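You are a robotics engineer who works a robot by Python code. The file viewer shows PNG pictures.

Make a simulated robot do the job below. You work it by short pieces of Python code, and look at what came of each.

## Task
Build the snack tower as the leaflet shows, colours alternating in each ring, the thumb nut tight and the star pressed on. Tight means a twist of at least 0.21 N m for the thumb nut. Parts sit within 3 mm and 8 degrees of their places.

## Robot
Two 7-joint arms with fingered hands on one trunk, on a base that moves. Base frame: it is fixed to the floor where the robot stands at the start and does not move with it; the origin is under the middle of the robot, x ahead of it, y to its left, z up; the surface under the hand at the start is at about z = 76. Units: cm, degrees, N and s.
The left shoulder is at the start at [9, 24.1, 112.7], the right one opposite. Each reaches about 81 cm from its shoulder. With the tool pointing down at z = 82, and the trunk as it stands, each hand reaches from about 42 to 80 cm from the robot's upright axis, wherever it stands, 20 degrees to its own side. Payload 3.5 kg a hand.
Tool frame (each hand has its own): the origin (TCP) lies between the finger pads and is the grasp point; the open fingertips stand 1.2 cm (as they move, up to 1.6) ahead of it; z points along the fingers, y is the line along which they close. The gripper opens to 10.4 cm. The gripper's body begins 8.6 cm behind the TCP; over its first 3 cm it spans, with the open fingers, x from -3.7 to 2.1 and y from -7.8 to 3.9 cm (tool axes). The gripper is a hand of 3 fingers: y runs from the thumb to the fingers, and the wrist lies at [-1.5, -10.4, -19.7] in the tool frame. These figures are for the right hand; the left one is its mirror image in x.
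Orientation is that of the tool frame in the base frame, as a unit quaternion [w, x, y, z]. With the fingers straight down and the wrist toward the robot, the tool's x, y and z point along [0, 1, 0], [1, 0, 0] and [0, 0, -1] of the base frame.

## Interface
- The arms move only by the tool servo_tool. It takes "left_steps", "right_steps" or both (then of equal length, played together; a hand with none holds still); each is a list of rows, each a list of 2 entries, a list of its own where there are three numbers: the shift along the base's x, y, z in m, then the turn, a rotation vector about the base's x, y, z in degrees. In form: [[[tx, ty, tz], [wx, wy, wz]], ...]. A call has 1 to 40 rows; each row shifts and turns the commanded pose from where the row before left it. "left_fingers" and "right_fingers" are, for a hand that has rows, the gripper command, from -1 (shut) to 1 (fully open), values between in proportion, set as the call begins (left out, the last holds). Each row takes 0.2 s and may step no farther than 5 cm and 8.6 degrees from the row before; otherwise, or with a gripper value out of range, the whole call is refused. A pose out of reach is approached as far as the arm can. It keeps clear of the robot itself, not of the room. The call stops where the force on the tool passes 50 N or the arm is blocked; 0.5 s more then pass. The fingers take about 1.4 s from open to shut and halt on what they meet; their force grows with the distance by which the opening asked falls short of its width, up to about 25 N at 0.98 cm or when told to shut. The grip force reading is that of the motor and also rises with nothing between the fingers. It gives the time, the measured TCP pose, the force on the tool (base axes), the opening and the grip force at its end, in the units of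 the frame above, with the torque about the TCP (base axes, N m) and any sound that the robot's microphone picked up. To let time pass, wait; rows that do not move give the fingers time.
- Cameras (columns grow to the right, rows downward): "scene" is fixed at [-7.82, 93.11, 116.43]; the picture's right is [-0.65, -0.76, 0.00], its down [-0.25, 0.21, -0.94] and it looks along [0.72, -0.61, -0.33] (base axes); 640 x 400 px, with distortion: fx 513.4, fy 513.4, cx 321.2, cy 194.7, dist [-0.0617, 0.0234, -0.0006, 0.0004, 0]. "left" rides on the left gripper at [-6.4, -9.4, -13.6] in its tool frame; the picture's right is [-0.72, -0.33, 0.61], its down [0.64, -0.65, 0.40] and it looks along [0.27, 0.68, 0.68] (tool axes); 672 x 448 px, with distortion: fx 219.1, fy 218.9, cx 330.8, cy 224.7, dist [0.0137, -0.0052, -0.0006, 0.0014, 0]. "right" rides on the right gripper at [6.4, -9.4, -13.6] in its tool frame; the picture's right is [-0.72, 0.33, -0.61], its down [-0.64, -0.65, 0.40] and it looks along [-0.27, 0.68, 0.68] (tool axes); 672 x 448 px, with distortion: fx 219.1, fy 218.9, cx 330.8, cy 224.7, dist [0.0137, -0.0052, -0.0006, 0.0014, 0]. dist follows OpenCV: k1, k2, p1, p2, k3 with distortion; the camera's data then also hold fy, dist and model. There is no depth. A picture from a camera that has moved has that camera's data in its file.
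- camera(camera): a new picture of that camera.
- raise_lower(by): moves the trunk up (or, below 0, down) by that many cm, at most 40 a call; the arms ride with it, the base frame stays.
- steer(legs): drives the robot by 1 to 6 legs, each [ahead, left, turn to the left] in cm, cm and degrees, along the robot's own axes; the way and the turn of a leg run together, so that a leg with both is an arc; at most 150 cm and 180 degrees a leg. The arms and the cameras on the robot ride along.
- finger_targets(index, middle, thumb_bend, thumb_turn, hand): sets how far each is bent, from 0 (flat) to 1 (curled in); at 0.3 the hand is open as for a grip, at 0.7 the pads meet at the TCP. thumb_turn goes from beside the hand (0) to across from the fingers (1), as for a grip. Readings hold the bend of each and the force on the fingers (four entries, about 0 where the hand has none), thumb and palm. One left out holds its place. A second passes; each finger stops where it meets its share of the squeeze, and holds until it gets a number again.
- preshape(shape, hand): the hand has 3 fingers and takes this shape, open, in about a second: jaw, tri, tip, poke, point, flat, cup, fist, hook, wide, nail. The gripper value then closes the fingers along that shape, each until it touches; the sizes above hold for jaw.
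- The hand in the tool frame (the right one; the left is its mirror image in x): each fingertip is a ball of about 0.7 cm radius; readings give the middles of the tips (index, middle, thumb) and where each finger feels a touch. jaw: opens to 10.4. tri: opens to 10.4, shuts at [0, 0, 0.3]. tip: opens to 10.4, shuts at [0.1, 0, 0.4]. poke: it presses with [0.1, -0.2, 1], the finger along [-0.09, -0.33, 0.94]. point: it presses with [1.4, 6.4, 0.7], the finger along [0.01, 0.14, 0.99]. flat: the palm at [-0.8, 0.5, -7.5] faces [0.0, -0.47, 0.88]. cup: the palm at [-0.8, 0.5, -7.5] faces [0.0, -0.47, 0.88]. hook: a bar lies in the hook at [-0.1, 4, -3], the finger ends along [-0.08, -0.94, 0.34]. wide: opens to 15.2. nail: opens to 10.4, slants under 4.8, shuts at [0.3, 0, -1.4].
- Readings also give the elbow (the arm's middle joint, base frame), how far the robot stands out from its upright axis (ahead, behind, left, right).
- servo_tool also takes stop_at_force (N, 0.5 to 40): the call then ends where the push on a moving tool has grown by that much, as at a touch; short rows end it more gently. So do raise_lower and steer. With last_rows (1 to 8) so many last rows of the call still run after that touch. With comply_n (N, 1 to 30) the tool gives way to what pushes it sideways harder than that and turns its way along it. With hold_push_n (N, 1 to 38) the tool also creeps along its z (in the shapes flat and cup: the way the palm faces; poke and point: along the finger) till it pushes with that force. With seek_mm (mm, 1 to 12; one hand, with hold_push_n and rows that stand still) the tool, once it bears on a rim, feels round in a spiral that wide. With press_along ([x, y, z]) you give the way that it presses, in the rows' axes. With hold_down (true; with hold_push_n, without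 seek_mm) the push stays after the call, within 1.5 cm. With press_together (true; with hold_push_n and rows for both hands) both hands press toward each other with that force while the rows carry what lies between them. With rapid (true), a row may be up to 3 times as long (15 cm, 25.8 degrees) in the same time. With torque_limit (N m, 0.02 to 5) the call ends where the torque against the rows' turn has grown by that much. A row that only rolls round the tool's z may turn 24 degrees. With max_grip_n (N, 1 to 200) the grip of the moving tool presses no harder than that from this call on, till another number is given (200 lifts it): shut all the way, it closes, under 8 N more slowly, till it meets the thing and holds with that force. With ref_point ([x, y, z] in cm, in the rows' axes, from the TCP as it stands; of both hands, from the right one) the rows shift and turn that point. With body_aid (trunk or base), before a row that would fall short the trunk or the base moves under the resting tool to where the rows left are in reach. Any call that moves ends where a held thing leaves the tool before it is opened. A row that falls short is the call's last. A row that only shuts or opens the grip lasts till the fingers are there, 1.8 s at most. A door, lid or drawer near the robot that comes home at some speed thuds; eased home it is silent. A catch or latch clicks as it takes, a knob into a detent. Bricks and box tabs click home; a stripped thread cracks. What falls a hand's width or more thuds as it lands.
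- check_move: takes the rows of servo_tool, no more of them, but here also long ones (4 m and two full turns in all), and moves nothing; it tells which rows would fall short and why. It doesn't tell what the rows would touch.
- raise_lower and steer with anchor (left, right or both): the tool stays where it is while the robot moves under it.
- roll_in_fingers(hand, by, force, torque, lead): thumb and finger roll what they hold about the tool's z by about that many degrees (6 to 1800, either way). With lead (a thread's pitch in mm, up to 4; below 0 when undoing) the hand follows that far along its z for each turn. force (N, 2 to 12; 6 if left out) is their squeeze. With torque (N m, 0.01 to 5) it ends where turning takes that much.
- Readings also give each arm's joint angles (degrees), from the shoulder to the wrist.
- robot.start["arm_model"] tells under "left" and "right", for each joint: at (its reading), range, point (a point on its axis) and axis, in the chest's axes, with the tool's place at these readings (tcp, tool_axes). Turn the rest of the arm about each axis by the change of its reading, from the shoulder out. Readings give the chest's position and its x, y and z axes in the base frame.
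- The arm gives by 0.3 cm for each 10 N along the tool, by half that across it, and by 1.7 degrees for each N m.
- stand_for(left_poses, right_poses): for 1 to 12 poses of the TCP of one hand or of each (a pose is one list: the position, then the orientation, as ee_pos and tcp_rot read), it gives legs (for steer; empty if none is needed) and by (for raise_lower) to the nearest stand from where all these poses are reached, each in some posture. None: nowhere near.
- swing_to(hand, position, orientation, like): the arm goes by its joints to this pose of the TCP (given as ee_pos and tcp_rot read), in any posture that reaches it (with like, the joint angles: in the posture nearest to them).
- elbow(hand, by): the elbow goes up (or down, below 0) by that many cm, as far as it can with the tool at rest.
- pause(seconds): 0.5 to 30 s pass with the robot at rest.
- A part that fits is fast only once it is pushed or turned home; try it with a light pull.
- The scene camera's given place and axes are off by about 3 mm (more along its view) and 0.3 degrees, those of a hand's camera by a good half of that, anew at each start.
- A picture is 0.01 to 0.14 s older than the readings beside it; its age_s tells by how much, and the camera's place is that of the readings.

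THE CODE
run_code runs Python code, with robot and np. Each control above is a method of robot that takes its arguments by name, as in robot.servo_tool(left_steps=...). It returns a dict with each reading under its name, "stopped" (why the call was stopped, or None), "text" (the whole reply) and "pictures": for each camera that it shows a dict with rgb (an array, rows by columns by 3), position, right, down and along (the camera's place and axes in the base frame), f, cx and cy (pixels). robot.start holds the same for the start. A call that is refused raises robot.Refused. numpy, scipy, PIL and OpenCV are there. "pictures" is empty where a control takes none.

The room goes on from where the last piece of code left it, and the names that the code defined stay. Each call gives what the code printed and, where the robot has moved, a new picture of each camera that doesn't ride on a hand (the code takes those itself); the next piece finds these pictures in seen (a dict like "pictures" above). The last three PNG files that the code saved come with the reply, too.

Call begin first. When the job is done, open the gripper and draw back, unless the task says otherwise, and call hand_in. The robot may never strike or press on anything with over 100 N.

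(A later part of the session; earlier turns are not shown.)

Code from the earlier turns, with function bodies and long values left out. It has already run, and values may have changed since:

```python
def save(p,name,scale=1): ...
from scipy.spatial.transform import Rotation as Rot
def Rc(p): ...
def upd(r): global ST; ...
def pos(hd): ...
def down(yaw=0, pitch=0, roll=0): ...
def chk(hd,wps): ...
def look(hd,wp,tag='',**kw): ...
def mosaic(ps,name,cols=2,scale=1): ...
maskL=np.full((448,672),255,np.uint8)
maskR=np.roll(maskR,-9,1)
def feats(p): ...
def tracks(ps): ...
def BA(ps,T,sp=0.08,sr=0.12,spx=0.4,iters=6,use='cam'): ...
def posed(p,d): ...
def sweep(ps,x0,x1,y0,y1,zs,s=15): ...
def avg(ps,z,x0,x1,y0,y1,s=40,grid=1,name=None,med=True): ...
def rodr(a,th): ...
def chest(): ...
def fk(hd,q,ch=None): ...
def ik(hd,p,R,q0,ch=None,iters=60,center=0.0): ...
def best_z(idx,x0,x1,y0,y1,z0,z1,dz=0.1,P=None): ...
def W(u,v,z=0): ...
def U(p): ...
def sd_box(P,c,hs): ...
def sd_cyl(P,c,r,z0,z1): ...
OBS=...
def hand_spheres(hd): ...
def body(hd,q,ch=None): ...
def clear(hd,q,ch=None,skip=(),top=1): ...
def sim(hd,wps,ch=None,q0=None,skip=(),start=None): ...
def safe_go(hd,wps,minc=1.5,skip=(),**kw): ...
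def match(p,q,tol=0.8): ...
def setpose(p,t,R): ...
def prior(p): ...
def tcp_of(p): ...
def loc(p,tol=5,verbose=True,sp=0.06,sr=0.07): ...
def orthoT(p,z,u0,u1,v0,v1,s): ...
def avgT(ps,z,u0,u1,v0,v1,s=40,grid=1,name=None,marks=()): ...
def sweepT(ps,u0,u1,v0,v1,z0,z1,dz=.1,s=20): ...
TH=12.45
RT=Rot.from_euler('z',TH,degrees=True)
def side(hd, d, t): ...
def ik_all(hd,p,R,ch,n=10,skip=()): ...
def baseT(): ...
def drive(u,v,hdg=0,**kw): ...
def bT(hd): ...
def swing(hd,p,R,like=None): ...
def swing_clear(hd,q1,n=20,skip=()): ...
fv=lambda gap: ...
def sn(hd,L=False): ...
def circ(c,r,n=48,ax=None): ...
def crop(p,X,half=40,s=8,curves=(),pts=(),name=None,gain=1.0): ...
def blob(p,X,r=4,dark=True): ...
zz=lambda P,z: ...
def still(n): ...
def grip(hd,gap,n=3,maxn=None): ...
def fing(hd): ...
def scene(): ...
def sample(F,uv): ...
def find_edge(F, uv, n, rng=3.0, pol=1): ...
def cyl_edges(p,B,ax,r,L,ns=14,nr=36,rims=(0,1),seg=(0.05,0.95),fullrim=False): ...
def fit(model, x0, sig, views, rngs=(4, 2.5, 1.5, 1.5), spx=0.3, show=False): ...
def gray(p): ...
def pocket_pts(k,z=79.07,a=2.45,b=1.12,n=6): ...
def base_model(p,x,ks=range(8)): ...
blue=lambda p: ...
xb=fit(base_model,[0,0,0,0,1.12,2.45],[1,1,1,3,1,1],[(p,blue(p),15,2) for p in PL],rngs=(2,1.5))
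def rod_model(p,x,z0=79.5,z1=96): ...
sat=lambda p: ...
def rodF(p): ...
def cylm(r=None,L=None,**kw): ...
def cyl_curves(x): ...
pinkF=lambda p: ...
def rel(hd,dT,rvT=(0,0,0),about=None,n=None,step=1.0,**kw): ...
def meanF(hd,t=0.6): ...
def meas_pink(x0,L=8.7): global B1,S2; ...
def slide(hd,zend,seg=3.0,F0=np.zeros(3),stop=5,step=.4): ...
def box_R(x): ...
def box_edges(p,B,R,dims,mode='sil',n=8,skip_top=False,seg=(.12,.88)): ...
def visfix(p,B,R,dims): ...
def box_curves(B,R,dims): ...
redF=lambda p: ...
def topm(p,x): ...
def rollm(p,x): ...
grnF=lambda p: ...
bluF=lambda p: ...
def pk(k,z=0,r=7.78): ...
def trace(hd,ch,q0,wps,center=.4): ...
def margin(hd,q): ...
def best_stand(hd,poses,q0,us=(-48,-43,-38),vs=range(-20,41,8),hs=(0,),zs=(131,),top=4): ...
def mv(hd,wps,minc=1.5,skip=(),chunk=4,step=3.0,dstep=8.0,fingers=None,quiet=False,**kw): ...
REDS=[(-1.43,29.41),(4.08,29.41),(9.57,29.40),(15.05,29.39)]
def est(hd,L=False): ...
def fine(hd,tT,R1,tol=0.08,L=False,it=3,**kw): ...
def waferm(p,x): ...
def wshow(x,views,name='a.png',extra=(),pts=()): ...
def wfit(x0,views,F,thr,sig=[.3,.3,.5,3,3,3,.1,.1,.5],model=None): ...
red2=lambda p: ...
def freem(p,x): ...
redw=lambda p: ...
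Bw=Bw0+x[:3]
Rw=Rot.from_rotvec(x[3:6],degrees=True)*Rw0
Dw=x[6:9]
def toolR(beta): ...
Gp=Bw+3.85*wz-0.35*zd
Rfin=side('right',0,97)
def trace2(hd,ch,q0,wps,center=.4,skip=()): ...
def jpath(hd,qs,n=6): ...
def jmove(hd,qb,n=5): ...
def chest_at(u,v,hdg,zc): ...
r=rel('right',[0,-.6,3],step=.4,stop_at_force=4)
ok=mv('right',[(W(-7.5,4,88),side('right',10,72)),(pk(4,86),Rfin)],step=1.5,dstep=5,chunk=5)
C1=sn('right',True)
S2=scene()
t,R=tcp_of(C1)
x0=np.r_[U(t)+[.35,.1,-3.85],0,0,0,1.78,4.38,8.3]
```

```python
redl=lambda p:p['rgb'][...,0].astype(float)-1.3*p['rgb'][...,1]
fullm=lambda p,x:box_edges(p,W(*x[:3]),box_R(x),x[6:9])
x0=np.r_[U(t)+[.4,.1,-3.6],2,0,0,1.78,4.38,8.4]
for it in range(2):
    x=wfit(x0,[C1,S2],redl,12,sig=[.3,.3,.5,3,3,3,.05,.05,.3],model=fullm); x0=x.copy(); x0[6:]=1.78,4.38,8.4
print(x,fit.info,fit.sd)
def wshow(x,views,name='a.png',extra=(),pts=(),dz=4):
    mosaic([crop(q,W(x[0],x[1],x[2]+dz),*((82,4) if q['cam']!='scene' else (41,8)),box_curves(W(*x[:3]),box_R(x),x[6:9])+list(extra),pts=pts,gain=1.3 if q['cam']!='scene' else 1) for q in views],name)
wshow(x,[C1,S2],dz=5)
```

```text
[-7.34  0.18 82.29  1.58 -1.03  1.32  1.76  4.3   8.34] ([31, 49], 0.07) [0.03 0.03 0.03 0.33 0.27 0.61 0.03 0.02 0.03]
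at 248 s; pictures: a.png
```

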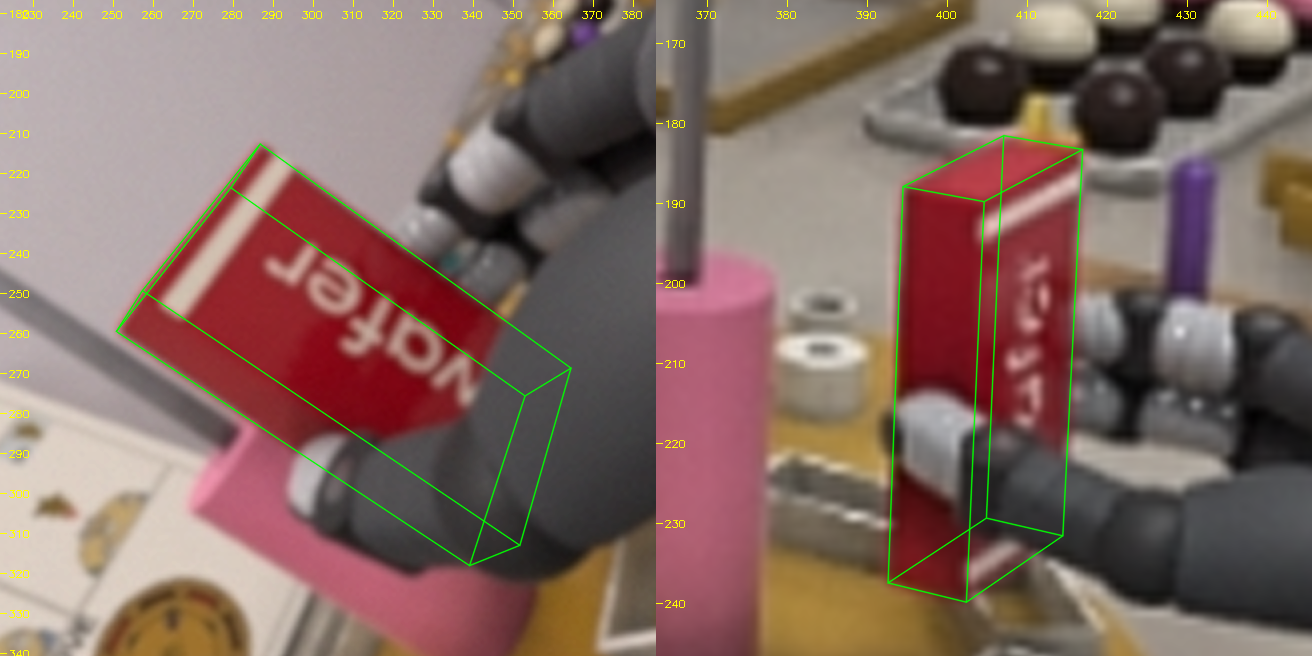

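```python
def wcorrect(hd,x,tgt,yaw=0,**kw):
    Rt=RT*Rot.from_euler('z',yaw,degrees=True); w=RT.inv().apply((Rt*box_R(x).inv()).as_rotvec(degrees=True))
    return rel(hd,np.array(tgt)-x[:3],w,about=W(*x[:3]),step=.5,**kw)
DW=(1.76,4.32,8.35)
def wmeas(hd,x0,F=redl,thr=12,use_scene=True,sig=[.2,.2,.2,1.5,1.5,1.5,.02,.02,.05]):
    global C1,S2
    C1=sn(hd,True); S2=scene(); vs=[C1,S2] if use_scene else [C1]
    x0=np.r_[x0[:6],DW]; x=wfit(x0,vs,F,thr,sig=sig,model=fullm); print('wafer',x[:6],fit.info,'tcp',U(tcp_of(C1)[0])); return x
r=wcorrect('right',x,[-7.79,-.02,79.7],stop_at_force=3); bT('right')
x=wmeas('right',[-7.79,-.02,79.7,0,0,0]); wshow(x,[C1,S2],pts=base_model(None,xb)[0])
```

```text
right T [-8.45 -0.17 83.3 ] yaw -91.5 z [ 0.99 -0.02  0.15] F [0.1, 0.1, 0.0] gap 3.87 gf 9.7 J [ 33.  27. -31. 110. -63. -74. 170.] elb [-50.  -5.  74.] stop: None
loc n 130 med 0.45 corr [-0.12 -0.01  0.06  0.02 -0.    0.07]
wafer [-7.66 -0.34 79.69 -0.22  1.04  0.28] ([27, 44], 0.08) tcp [-8.39 -0.27 83.41]
at 250 s; pictures: scene, a.png
```

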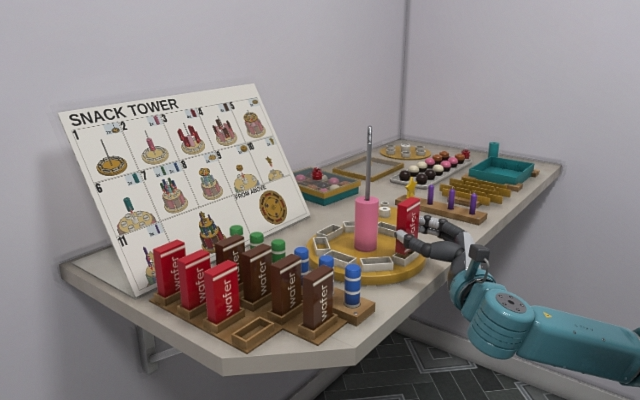

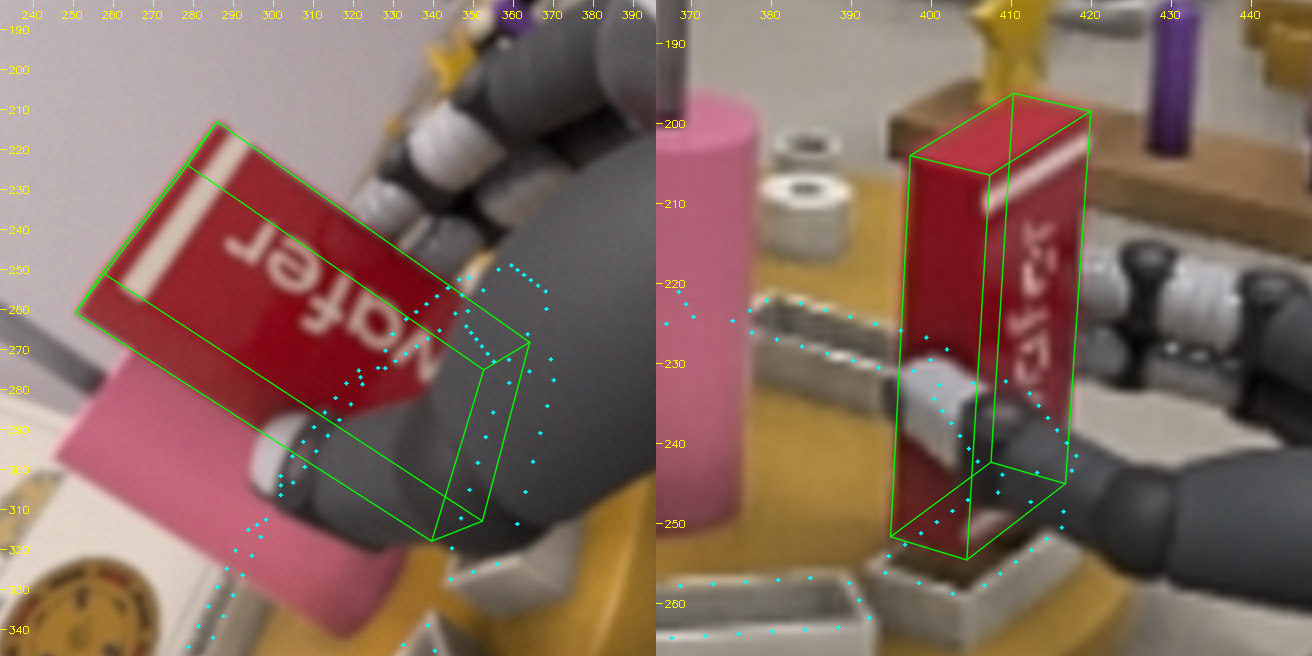

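```python
F0=meanF('right',1.0)
rel('right',[-.08,.22,-.25],[.5,0,0],about=W(*x[:3]),n=1,tail=2); t,R,p=est('right'); print(t)
r=rel('right',[0,0,-1.8],step=.1,stop_at_force=2.5); bT('right'); print(meanF('right')-F0,ST['right_ft_torque'])
x=wmeas('right',[-7.79,-.02,U(pos('right'))[2]-3.68,0,0,0]); wshow(x,[C1,S2],pts=base_model(None,xb)[0])
```

```text
[-8.53  0.19 83.07]
right T [-8.53  0.12 82.57] yaw -91.4 z [ 0.99 -0.02  0.15] F [-0.4, -1.1, 0.8] gap 3.8 gf 9.6 J [ 32.  26. -31. 109. -64. -74. 171.] elb [-51.  -4.  73.] stop: stopped in row 7 (right hand): the force on the tool changed by as much as was asked; the commanded pose now lies on the row's line, as far along as the tool got
[-0.26 -0.6   1.25] [0.02, 0.05, 0.03]
loc n 137 med 0.46 corr [-0.09 -0.04  0.07  0.04 -0.01  0.08]
wafer [-7.75  0.15 79.05 -0.14 -1.9   0.8 ] ([27, 47], 0.08) tcp [-8.48  0.03 82.67]
at 255 s; pictures: scene, a.png
```

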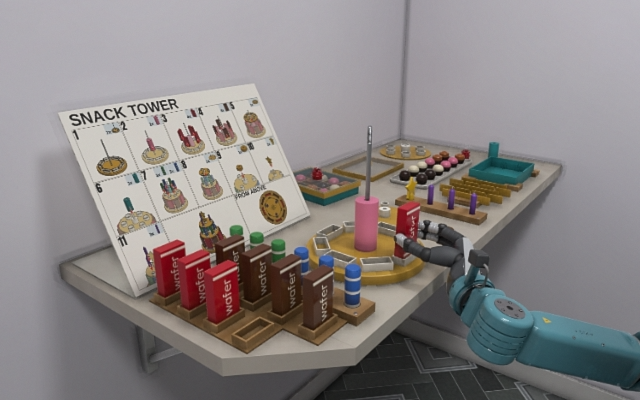

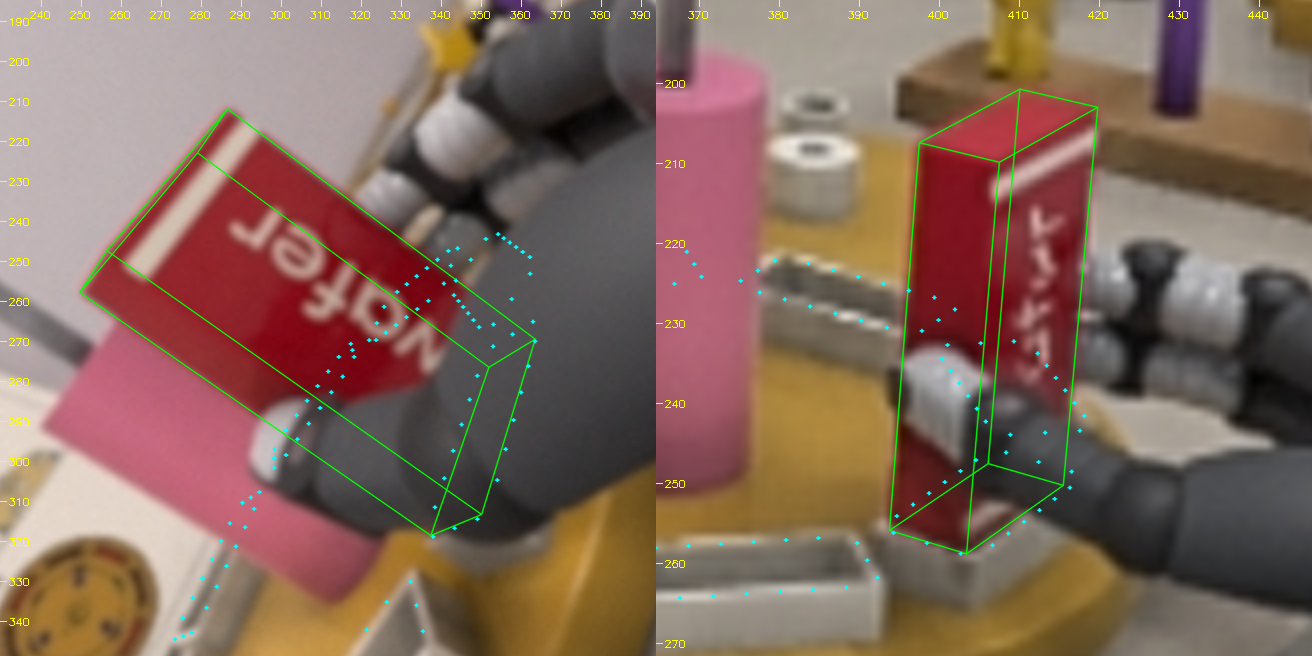

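```python
rel('right',[0,-.2,0.03],n=3,tail=1); print(U(pos('right')),meanF('right')-F0)
r=rel('right',[0,0,-1.4],step=.1,stop_at_force=2.5); bT('right'); print(meanF('right')-F0,ST['right_ft_torque'])
x=wmeas('right',[-7.79,-.02,U(pos('right'))[2]-3.66,0,0,0]); wshow(x,[C1,S2],pts=base_model(None,xb)[0])
```

```text
[-8.51 -0.01 82.67] [-0.49  0.02 -0.34]
right T [-8.59 -0.08 81.55] yaw -91.5 z [ 0.99 -0.03  0.15] F [0.6, -0.5, 1.6] gap 3.8 gf 10.0 J [ 31.  24. -29. 108. -66. -72. 173.] elb [-51.  -4.  73.] stop: None
[ 0.23 -0.5   2.33] [-0.1, -0.04, -0.02]
loc n 127 med 0.47 corr [-0.04 -0.    0.04  0.02 -0.03 -0.02]
wafer [-7.76 -0.05 77.87 -1.71 -0.37  0.2 ] ([26, 39], 0.11) tcp [-8.55 -0.1  81.5 ]
at 261 s; pictures: scene, a.png
```

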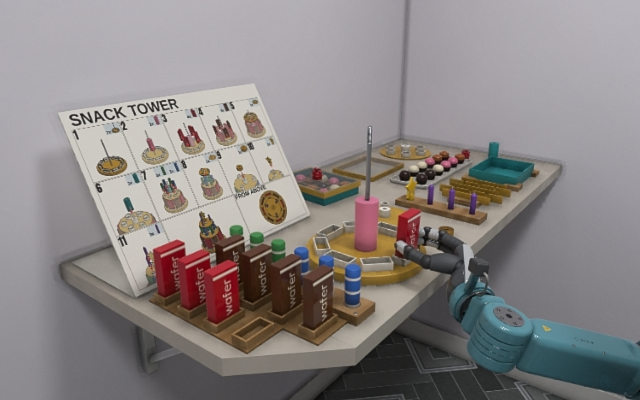

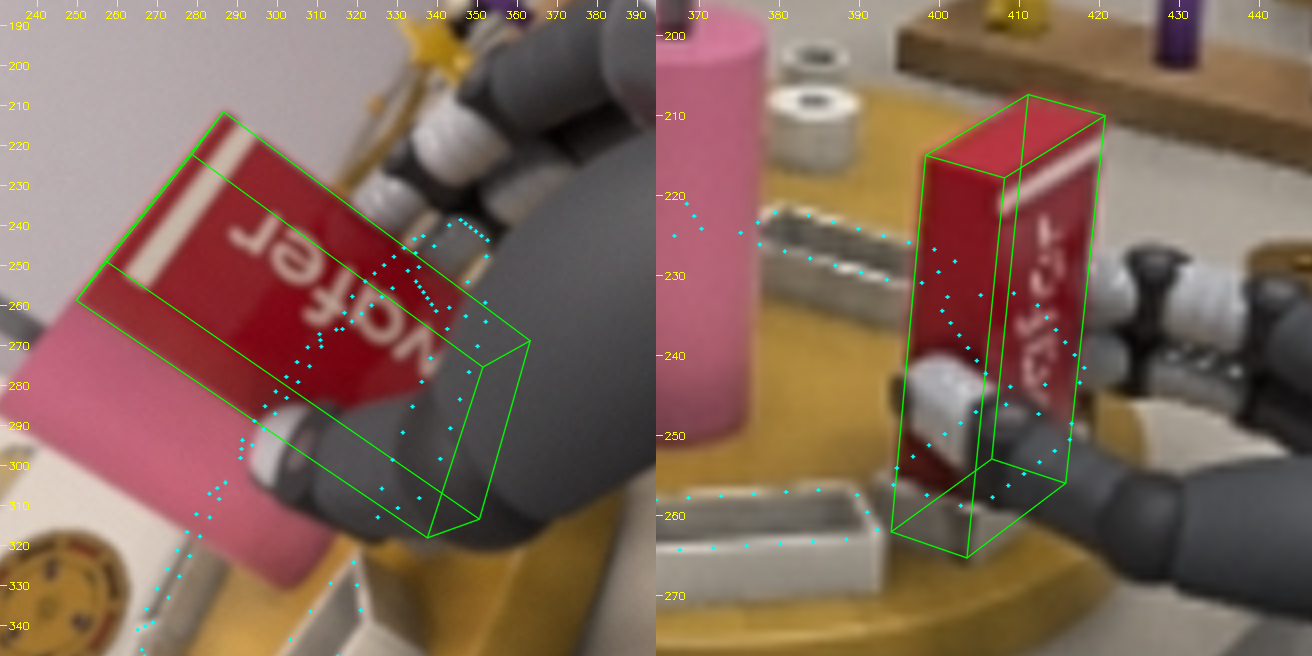

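```python
grip('right',5.8,n=4); fing('right')
r=rel('right',[-.5,0,1.0],step=.4,stop_at_force=4); r=rel('right',[-4.5,0,3],step=1,stop_at_force=4); bT('right')
ok=mv('right',[(W(-14,2,92),side('right',10,75)),(W(-12,6,98),side('right',40,45))])
S2=scene(); x=wfit(np.r_[-7.78,-.02,77.88,0,0,0,DW],[S2],redl,12,sig=[.1,.1,.2,1.5,1.5,1.5,.02,.02,.05],model=fullm); print(x)
wshow(x,[S2],pts=base_model(None,xb)[0])
```

```text
{'force': [0.3, -0.3, 0.0], 'mean force': [-0.01, -0.06, 0.63], 'ft_torque': [0.01, 0.05, 0.01], 'finger_gap': 5.63, 'gripper_force': 0.1, 'bend': [0.48, 0.48, 0.49, 1.0], 'finger forces': [0.1, 0.1, 0.0, 0.1, 0.0, 0.0], 'fingertips': [[0.71, 3.55, 0.41], [-1.07, 3.55, 0.4], [-0.03, -3.72, 0.32]], 'touch': [[0.63, 2.19, 0.47], [-1.09, 2.05, 0.42], [-0.1, -2.28, 0.3]]}
right T [-13.47  -0.07  85.17] yaw -91.4 z [ 0.99 -0.02  0.15] F [0.3, 0.5, -0.6] gap 5.63 gf 0.1 J [ 24.  27. -27. 123. -64. -76. 164.] elb [-54.  -5.  73.] stop: None
right T [-11.94   5.92  98.23] yaw -50.0 z [ 0.54  0.45 -0.71] F [-0.3, 0.2, -0.4] gap 5.83 gf 0.0 J [  74.   33.  -14.  128.   30. -115.   93.] elb [-37.  -8.  87.] stop: None
   worst (7.6, 'low', 'f1')
[-7.77 -0.01 77.83 -0.08 -0.05  0.96  1.75  4.32  8.35]
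at 270 s; pictures: scene, a.png
```

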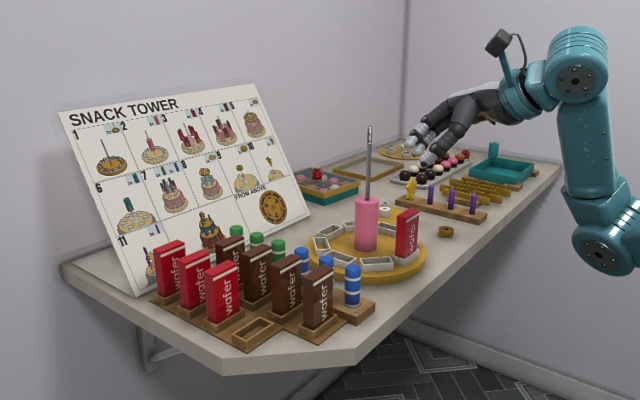

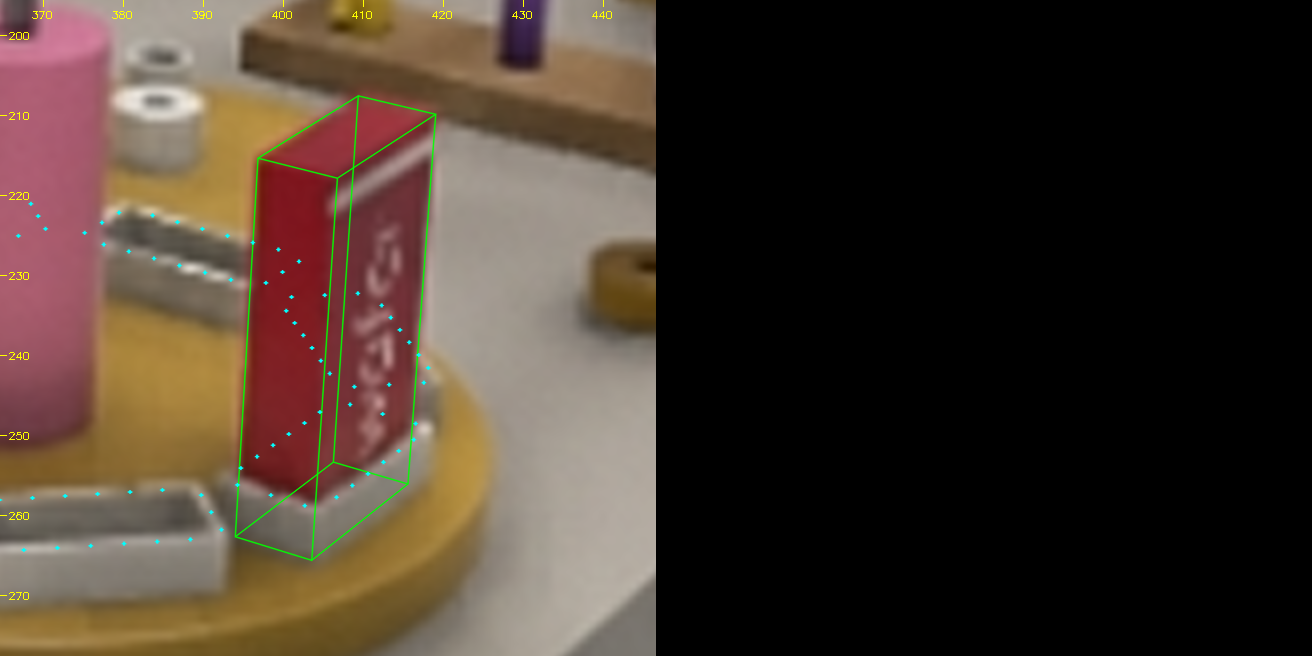

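```python
r=upd(robot.raise_lower(by=30)); bT('right'); print(ST['chest position'])
ok=mv('right',(W(-14,10,112),down(TH)),fingers=fv(3.2))
if ok: drive(-43,27,10); bT('right'); bT('left')
PLACED={4}
OBS['wafers']=lambda P:sd_box(P,[4,26,80],[12,5.7,4.7])
def ringd(P):
    d=np.full(len(P),99.)
    for k in PLACED:
        Q=Rot.from_euler('z',-45*k,degrees=True).apply(P); d=np.minimum(d,sd_box(Q,[7.78,0,82],[.9,2.2,4.25]))
    return d
OBS['ring']=ringd
wps=[(W(*REDS[1],88),down(TH)),(W(*REDS[1],83),down(TH)),(W(*REDS[1],96),down(TH)),(W(9,10,96),down(TH+30)),(W(8,-6,96),down(TH+70)),(pk(6,96),down(TH+90)),(pk(6,84.6),down(TH+90))]
print(chk('right',wps)); print(sim('right',wps,skip=('wafers','pink')))
```

```text
right T [-12.1    6.11 128.03] yaw -49.8 z [ 0.54  0.46 -0.71] F [-0.7, 0.0, 0.1] gap 5.83 gf 0.1 J [  60.   17.   -9.  105.   12. -103.   74.] elb [-43.  -1. 117.] stop: None
[-26.51, 50.2, 130.44]
right T [-14.03   9.71 112.26] yaw -0.1 z [ 0.01 -0.   -1.  ] F [0.0, -0.5, 0.2] gap 3.17 gf 0.0 J [ 58.  23. -28.  93.  28. -97.  27.] elb [-44.  -3. 116.] stop: None
   worst (19.5, 'rod', 'f1')
base [-42.11  27.05   9.55] None [65.0, 24.0, 61.0, 42.1]
right T [ 19.34  15.55 112.2 ] yaw 10.0 z [ 0.  0. -1.] F [0.4, -0.1, 0.4] gap 3.17 gf 0.0 J [ 58.  23. -28.  93.  28. -97.  27.] elb [ -8.  -2. 116.] stop: None
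left T [-16.97  87.24 111.08] yaw 9.4 z [-0. -0. -1.] F [0.5, -0.4, 0.0] gap 10.39 gf 0.1 J [ -3. 138. -48. 109.  38.  18.  84.] elb [-41.  73. 151.] stop: None
every row is in reach
right fingertips at the last pose, as now bent (base frame): [[49.8, 28.9, 84.2], [51.5, 29.3, 84.2], [51.4, 24.5, 84.3]]
((2.3, 'rod', 'f2'), np.float64(0.01), array([ 13.,  59., -25.,  75., 101., -70., -94.]))
at 281 s; pictures: scene
```

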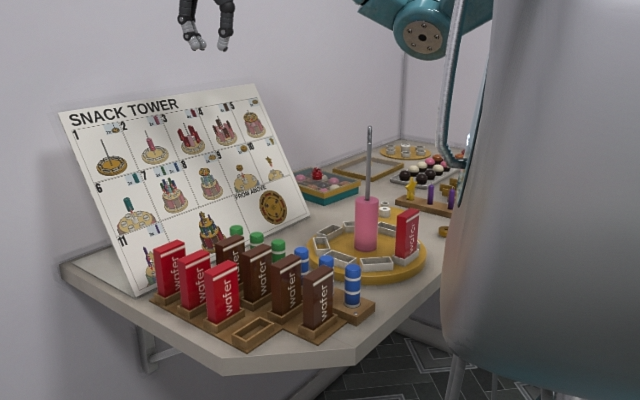

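```python
def pick_wafer(hd,u0,v0,yaw=0.4,zg=83.0,force=10):
    Rg=down(TH+yaw); off=Rot.from_euler('z',yaw,degrees=True).apply([.05,0,0])
    if not mv(hd,(W(u0,v0,88),Rg),fingers=fv(3.2)): return False
    tg=np.array([u0,v0,0])+off
    t,R,p=fine(hd,tg+[0,0,86.6],Rg,tol=.13); print('hover',t)
    r=rel(hd,tg+[0,0,zg]-t,step=.5,stop_at_force=3)
    if r['stopped'] or max(ST[hd+'_finger forces'])>0.6: bT(hd); fing(hd); return False
    t,R,p=fine(hd,tg+[0,0,zg],Rg,tol=.13,stop_at_force=3); print('at',t)
    grip(hd,None,n=6,maxn=force); print(ST[hd+'_finger_gap'],ST[hd+'_finger forces'],meanF(hd))
    if ST[hd+'_finger_gap']<1.1: return False
    r=rel(hd,[0,0,2.5],step=.3,stop_at_force=4)
    if r['stopped']: bT(hd); return False
    return mv(hd,(pos(hd)+[0,0,9.3],None),skip=('wafers',),step=1.5,chunk=8)
ok=pick_wafer('right',*REDS[1])
C1=sn('right'); S2=scene(); t,R=tcp_of(C1)
x0=np.r_[U(t)+[0,0,-6.7],0,0,0,DW]; wshow(x0,[C1,S2])
```

```text
right T [ 3.86 29.28 88.12] yaw 0.6 z [-0. -0. -1.] F [-0.3, 0.2, 0.0] gap 3.17 gf 0.2 J [ 27.   9. -51.  97.  -8. -86.  59.] elb [-21.   4. 103.] stop: None
   worst (4.5, 'wafers', 'f1')
hover [ 4.23 29.41 86.61]
at [ 4.03 29.45 82.97]
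1.51 [5.7, 3.2, 0.1, 0.1, 9.0, 0.0] [ 0.03 -0.15 -0.17]
right T [ 3.91 29.41 94.96] yaw 0.5 z [-0. -0. -1.] F [-0.4, 0.7, -0.6] gap 1.52 gf 10.2 J [ 32.   8. -48. 106.  -5. -98.  56.] elb [-18.   5. 104.] stop: None
   worst (11.1, 'rolls', 'f1')
at 298 s; pictures: scene, a.png
```

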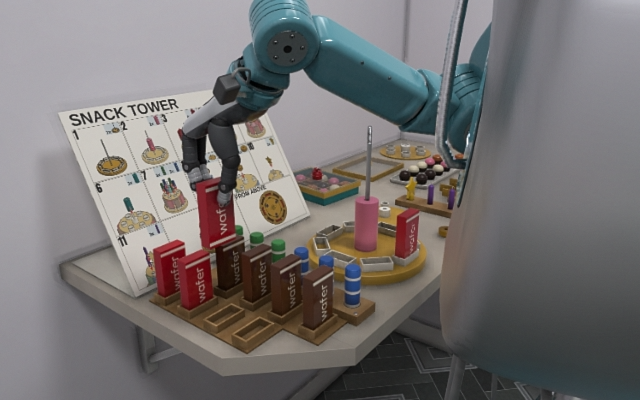

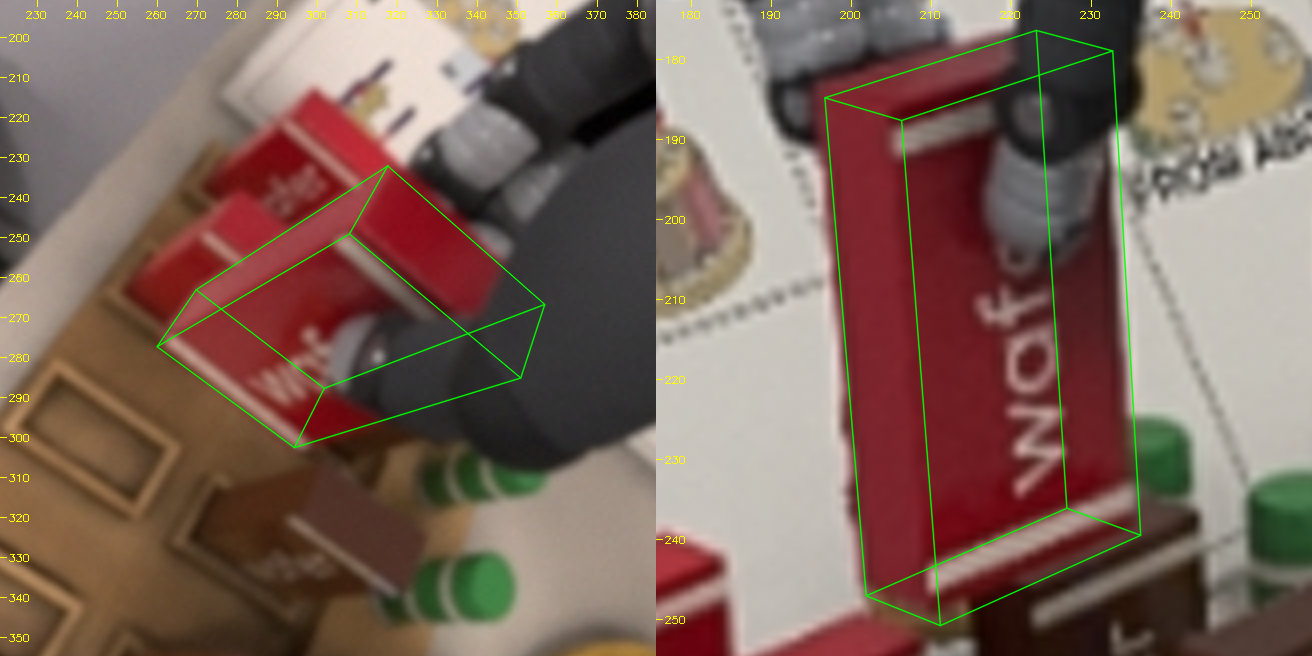

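```python
ok=mv('right',[(W(9,12,95),down(TH+30)),(W(9,-5,95),down(TH+70)),(pk(6,95,8.5),down(TH+90))],step=1.5,dstep=4,chunk=7)
ok=ok and mv('right',(pk(6,88),down(TH+90)),step=1.5,skip=('pink',),minc=1)
fing('right')
C1=sn('right',True); S2=scene(); t,R=tcp_of(C1); print(U(t))
x0=np.r_[U(t)+[0,0,-6.65],0,0,90,DW]
x=wfit(x0,[C1,S2],redl,12,sig=[.2,.2,.3,2,2,2,.02,.02,.05],model=fullm); print(x,fit.info,fit.sd)
wshow(x,[C1,S2],pts=base_model(None,xb)[0]); save(C1,'c.png',1.5)
```

```text
right T [ 0.14 -8.38 94.85] yaw 89.7 z [-0.  0. -1.] F [0.3, 1.0, -1.0] gap 1.45 gf 10.3 J [ 12.  71. -19.  89. 109. -73. -84.] elb [-25. -23. 120.] stop: None
   worst (3.0, 'rod', 'f2')
right T [ 0.05 -7.9  88.13] yaw 90.2 z [-0. -0. -1.] F [0.4, -0.5, -0.9] gap 1.44 gf 10.1 J [ 12.  63. -22.  81. 103. -71. -90.] elb [-25. -21. 116.] stop: None
   worst (2.4, 'rod', 'f2')
{'force': [0.4, -0.5, -0.9], 'mean force': [-0.11, 0.07, -0.07], 'ft_torque': [0.01, 0.0, 0.01], 'finger_gap': 1.44, 'gripper_force': 10.1, 'bend': [0.65, 0.65, 0.65, 1.0], 'finger forces': [4.7, 3.6, 0.0, 0.1, 8.3, 0.0], 'fingertips': [[0.53, 1.41, 0.29], [-1.09, 1.29, 0.4], [0.04, -1.48, 0.39]], 'touch': [[0.68, 0.91, 0.39], [-1.12, 0.72, 0.38], [0.03, -0.92, 0.3]]}
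loc n 38 med 0.46 corr [-0.03  0.    0.04  0.01 -0.03  0.02]
[ 0.06 -7.89 88.07]
[-0.04 -8.   81.53  0.87  0.16 87.1   1.75  4.3   8.37] ([24, 42], 0.14) [0.02 0.03 0.02 0.27 0.36 0.75 0.02 0.01 0.03]
at 309 s; pictures: scene, a.png, c.png
```

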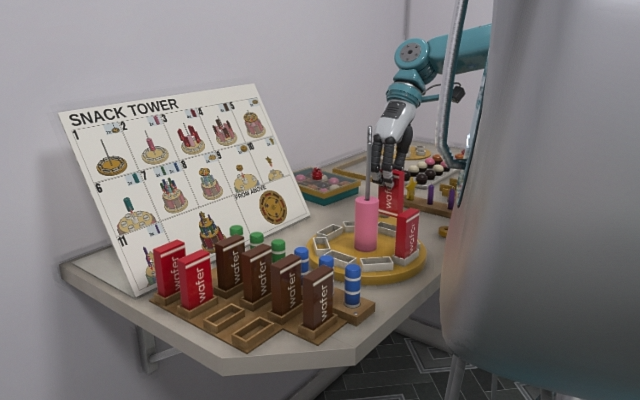

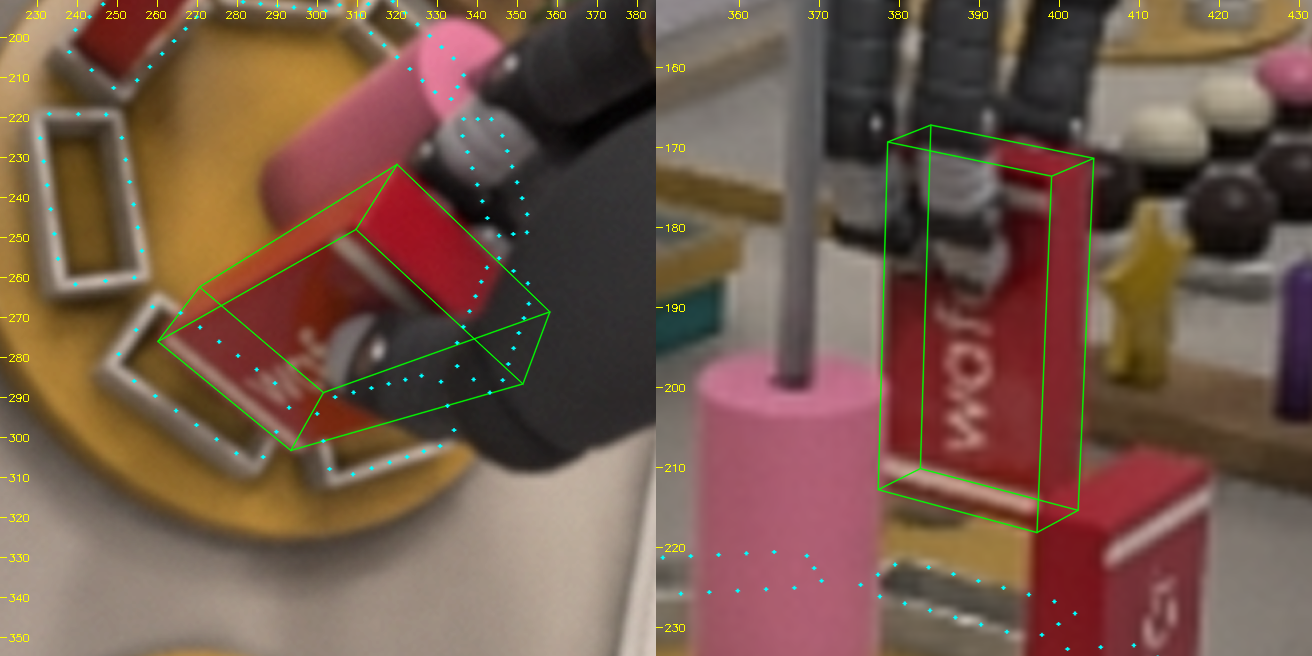

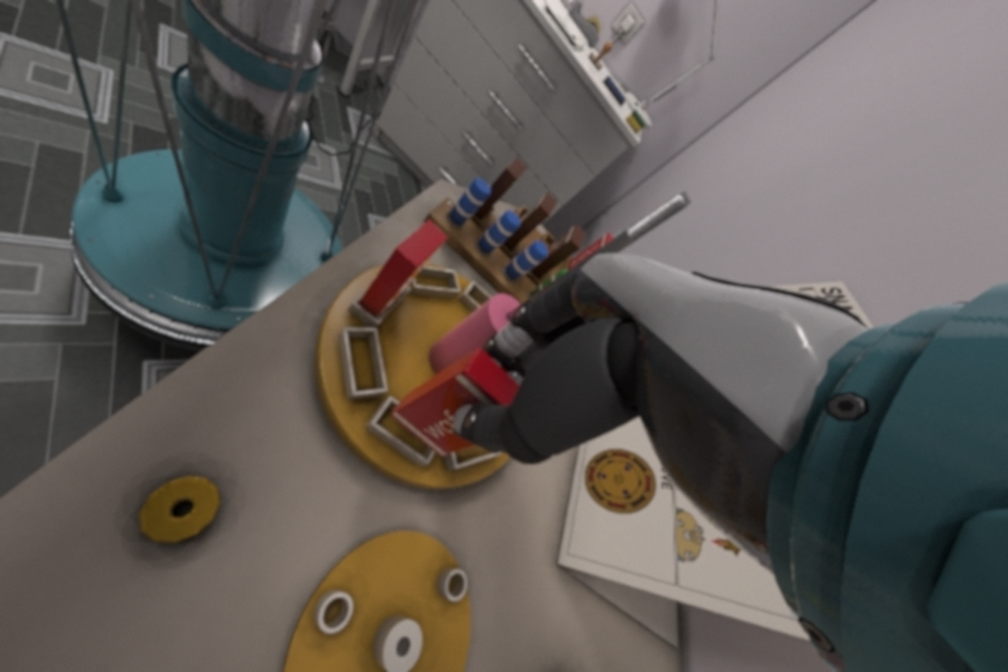

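```python
def locb(p,ks=None,verbose=True):
    ks=[k for k in range(8) if k not in PLACED] if ks is None else ks
    q={**p,'mask':maskL if p['cam']=='left' else maskR}
    y=fit(lambda p_,y:base_model(p_,np.r_[y,1.1,2.4],ks),xb[:4],[.12,.12,.04,.15],[(q,blue(q),15,2)],rngs=(2.5,1.5,1.5)); d=y-xb[:4]
    if verbose: print('base seen at',d,fit.info)
    Rz=Rot.from_euler('z',-d[3],degrees=True)
    return setpose(p,W(0,0,0)+Rz.apply(p['position']-W(*d[:3])),Rz*Rot.from_matrix(Rc(p).T))
def wmeas(hd,x0,F=redl,thr=12,use_scene=True,sig=[.2,.2,.1,1.5,1.5,2,.02,.02,.05]):
    global C1,S2
    C1=locb(sn(hd,True)); S2=scene(); vs=[C1,S2] if use_scene else [C1]
    x0=np.r_[x0[:6],DW]; x=wfit(x0,vs,F,thr,sig=sig,model=fullm); t,R=tcp_of(C1)
    print('wafer',x[:6],fit.info,'tcp',U(t),'in tool',R.inv().apply(W(*x[:3])-t)); return x
r=wcorrect('right',np.r_[x[:5],88,x[6:]],U(pk(6,79.6)),yaw=90,stop_at_force=3); bT('right')
x=wmeas('right',[0,-7.8,U(pos('right'))[2]-6.58,0,0,90]); wshow(x,[C1,S2],pts=base_model(None,xb)[0],dz=2); fing('right')
```

```text
right T [ 0.03 -7.74 86.08] yaw 92.1 z [ 0.02  0.   -1.  ] F [-0.6, 0.3, 0.2] gap 1.44 gf 9.7 J [ 13.  60. -23.  78. 102. -71. -94.] elb [-25. -20. 115.] stop: None
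loc n 27 med 0.53 corr [-0.01 -0.01  0.09  0.04 -0.04 -0.01]
base seen at [-0.05 -0.04  0.03  0.03] ([44], 0.07)
wafer [-0.01 -7.93 79.3   0.44  2.38 90.5 ] ([35, 28], 0.14) tcp [ 0.   -7.64 86.  ] in tool [ 0.12 -0.29  6.7 ]
{'force': [-0.2, 0.0, 0.4], 'mean force': [-0.08, -0.4, -0.18], 'ft_torque': [0.0, 0.0, 0.05], 'finger_gap': 1.46, 'gripper_force': 10.2, 'bend': [0.65, 0.65, 0.65, 1.0], 'finger forces': [4.4, 4.3, 0.0, 0.0, 8.9, 0.0], 'fingertips': [[0.53, 1.41, 0.29], [-1.09, 1.29, 0.4], [-0.1, -1.43, 0.28]], 'touch': [[0.68, 0.83, 0.37], [-1.06, 0.75, 0.43], [-0.02, -0.95, 0.34]]}
at 311 s; pictures: scene, a.png
```

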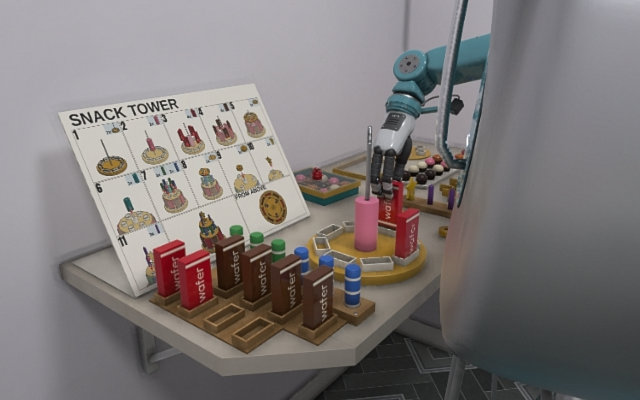

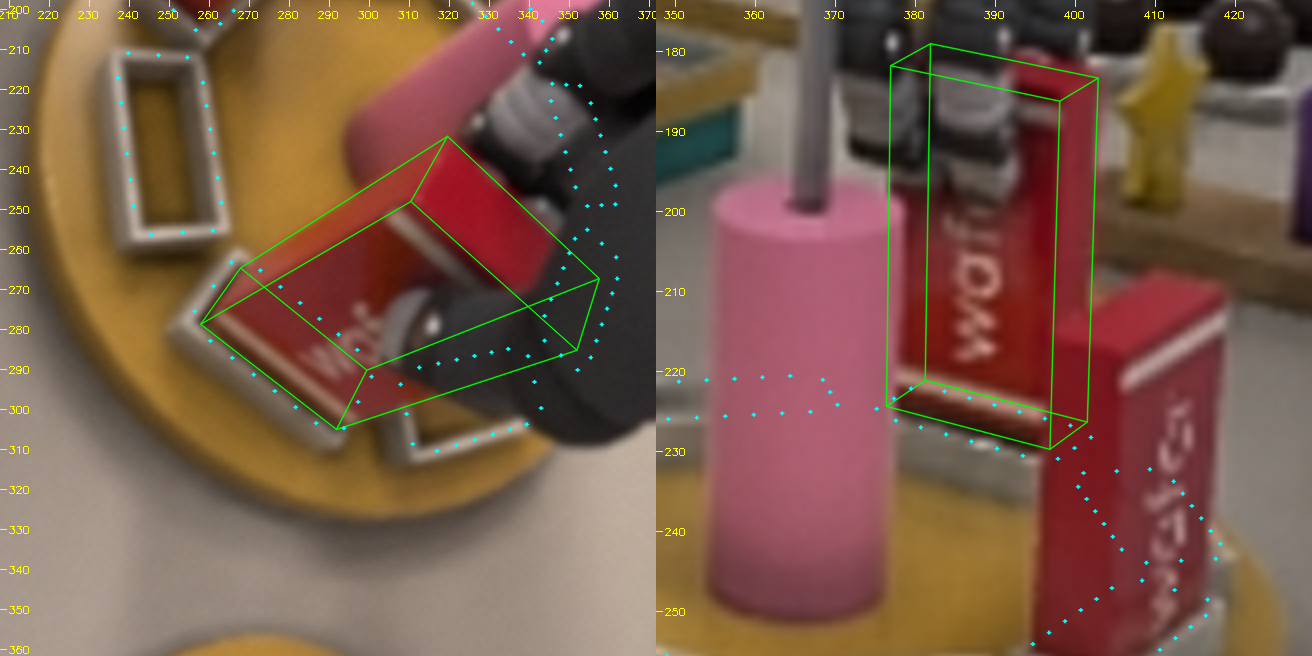

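```python
F0=RT.inv().apply(ST['right_mean force'])
r=wcorrect('right',np.r_[x[:3],x[3]*.7,x[4]*.7,90,x[6:]],U(pk(6,79.35)),yaw=90,stop_at_force=3)
r=rel('right',[0,0,-1.7],step=.12,stop_at_force=2.5); bT('right'); print(meanF('right')-F0,ST['right_ft_torque'])
x=wmeas('right',[0,-7.8,U(pos('right'))[2]-6.68,0,0,90]); wshow(x,[C1,S2],pts=base_model(None,xb)[0],dz=2); fing('right')
```

```text
right T [-0.04 -7.81 84.58] yaw 92.0 z [ 0.02  0.02 -1.  ] F [-0.4, -0.6, -0.8] gap 1.54 gf 10.6 J [ 13.  58. -23.  74. 102. -71. -98.] elb [-25. -20. 114.] stop: None
[0.11 0.43 0.  ] [0.0, 0.03, 0.0]
loc n 18 med 0.58 corr [-0.03 -0.    0.06  0.02 -0.04  0.  ]
base seen at [-0.04 -0.01  0.01  0.04] ([41], 0.05)
wafer [ 0.06 -7.65 77.99 -1.06 -1.71 89.65] ([30, 16], 0.15) tcp [-0.09 -7.75 84.48] in tool [-0.03 -0.06  6.5 ]
{'force': [-0.3, -0.4, -0.2], 'mean force': [-0.08, 0.28, -0.14], 'ft_torque': [-0.06, 0.01, 0.0], 'finger_gap': 1.54, 'gripper_force': 9.5, 'bend': [0.66, 0.66, 0.64, 1.0], 'finger forces': [4.8, 4.5, 0.0, 0.0, 9.3, 0.1], 'fingertips': [[0.66, 1.42, 0.27], [-1.15, 1.35, 0.36], [0.09, -1.56, 0.23]], 'touch': [[0.66, 0.95, 0.25], [-1.11, 0.81, 0.3], [0.04, -0.9, 0.36]]}
at 316 s; pictures: scene, a.png
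```

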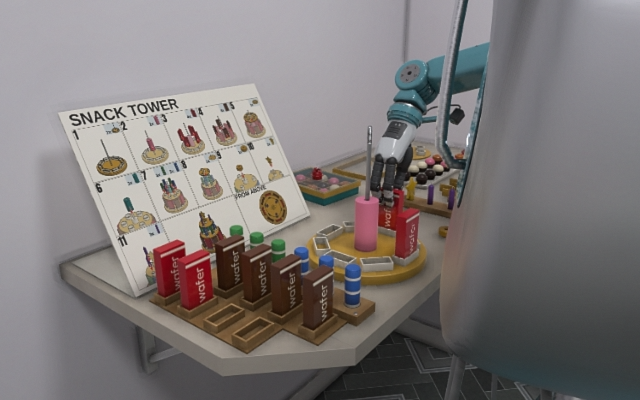

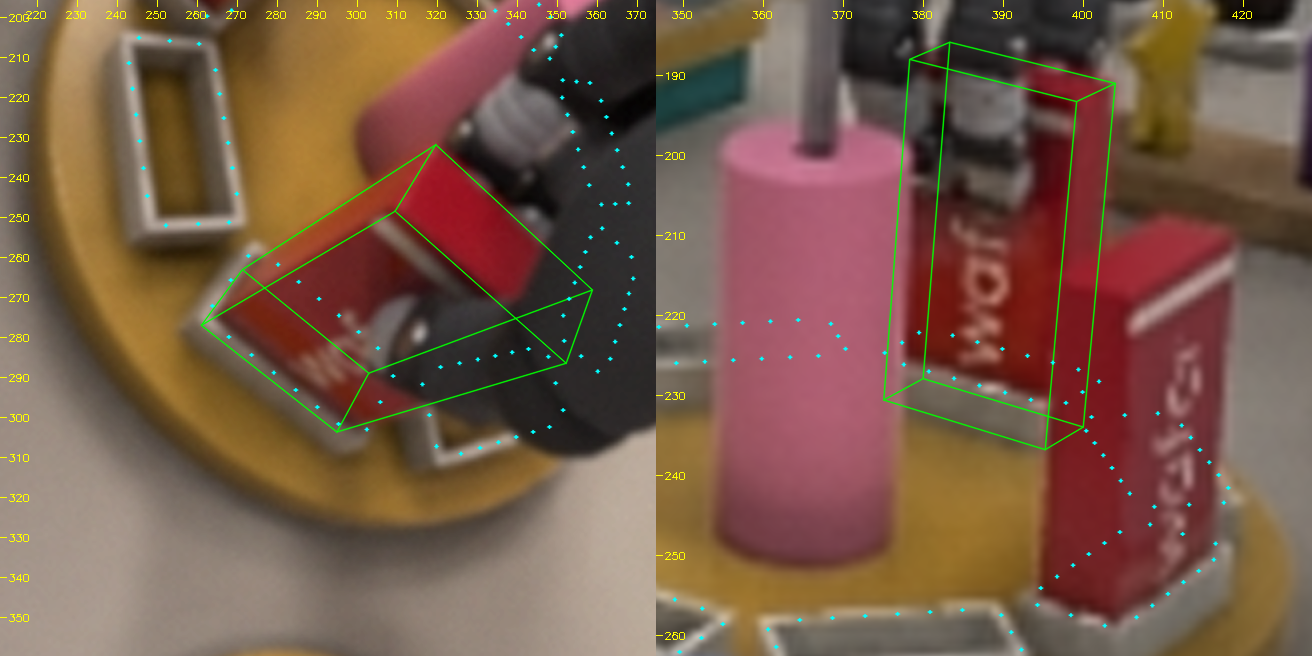

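```python
def release_up(hd,gap=3.0,up=11,seat=0.4):
    r=rel(hd,[0,0,-seat],step=.1,stop_at_force=2); print('seat',U(pos(hd)),bool(r['stopped']),meanF(hd))
    grip(hd,gap,n=4); print(ST[hd+'_finger_gap'],ST[hd+'_finger forces'])
    r=rel(hd,[0,0,3.5],step=.5,stop_at_force=3)
    if r['stopped']: bT(hd); return False
    return mv(hd,(pos(hd)+[0,0,up-3.5],None),skip=('pink','ring'),minc=.5,step=2)
release_up('right'); PLACED.add(6)
C1=sn('right'); S2=scene(); x=np.r_[0,-7.8,77.87,0,0,90,DW]; wshow(x,[C1,S2],pts=base_model(None,xb)[0],dz=2)
wps=[(W(9,-5,96),down(TH+70)),(W(9,12,96),down(TH+30)),(W(*REDS[2],96),down(TH)),(W(*REDS[2],83),down(TH)),(W(*REDS[2],95),down(TH)),(W(10,16,95),down(TH+60)),(W(10,8,95),down(TH+120)),(pk(0,95,8.5),down(TH+180)),(pk(0,84.4),down(TH+180))]
print(chk('right',wps))
```

```text
seat [ 0.08 -7.79 84.33] True [ 0.3  -0.13  1.32]
3.06 [0.0, 0.1, 0.0, 0.0, 0.1, 0.0]
right T [-0.04 -7.73 95.7 ] yaw 92.0 z [ 0.02  0.02 -1.  ] F [0.4, -0.1, -0.8] gap 3.06 gf 0.0 J [  9.  71. -15.  91. 110. -74. -86.] elb [-26. -23. 120.] stop: None
   worst (2.4, 'rod', 'f2')
right hand would fall short: row 40 (row 40: joint 7 at its end (1 is at the shoulder); short by 1.0 cm and 0.0 degrees; the last pose is in reach with the trunk moved by -10.0 cm; with body_aid the robot looks for a place from which the rows are in reach)
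right fingertips at the last pose, as now bent (base frame): [[55.0, 34.9, 83.9], [54.5, 36.6, 83.8], [59.2, 36.5, 83.9]]
at 323 s; pictures: scene, a.png
```

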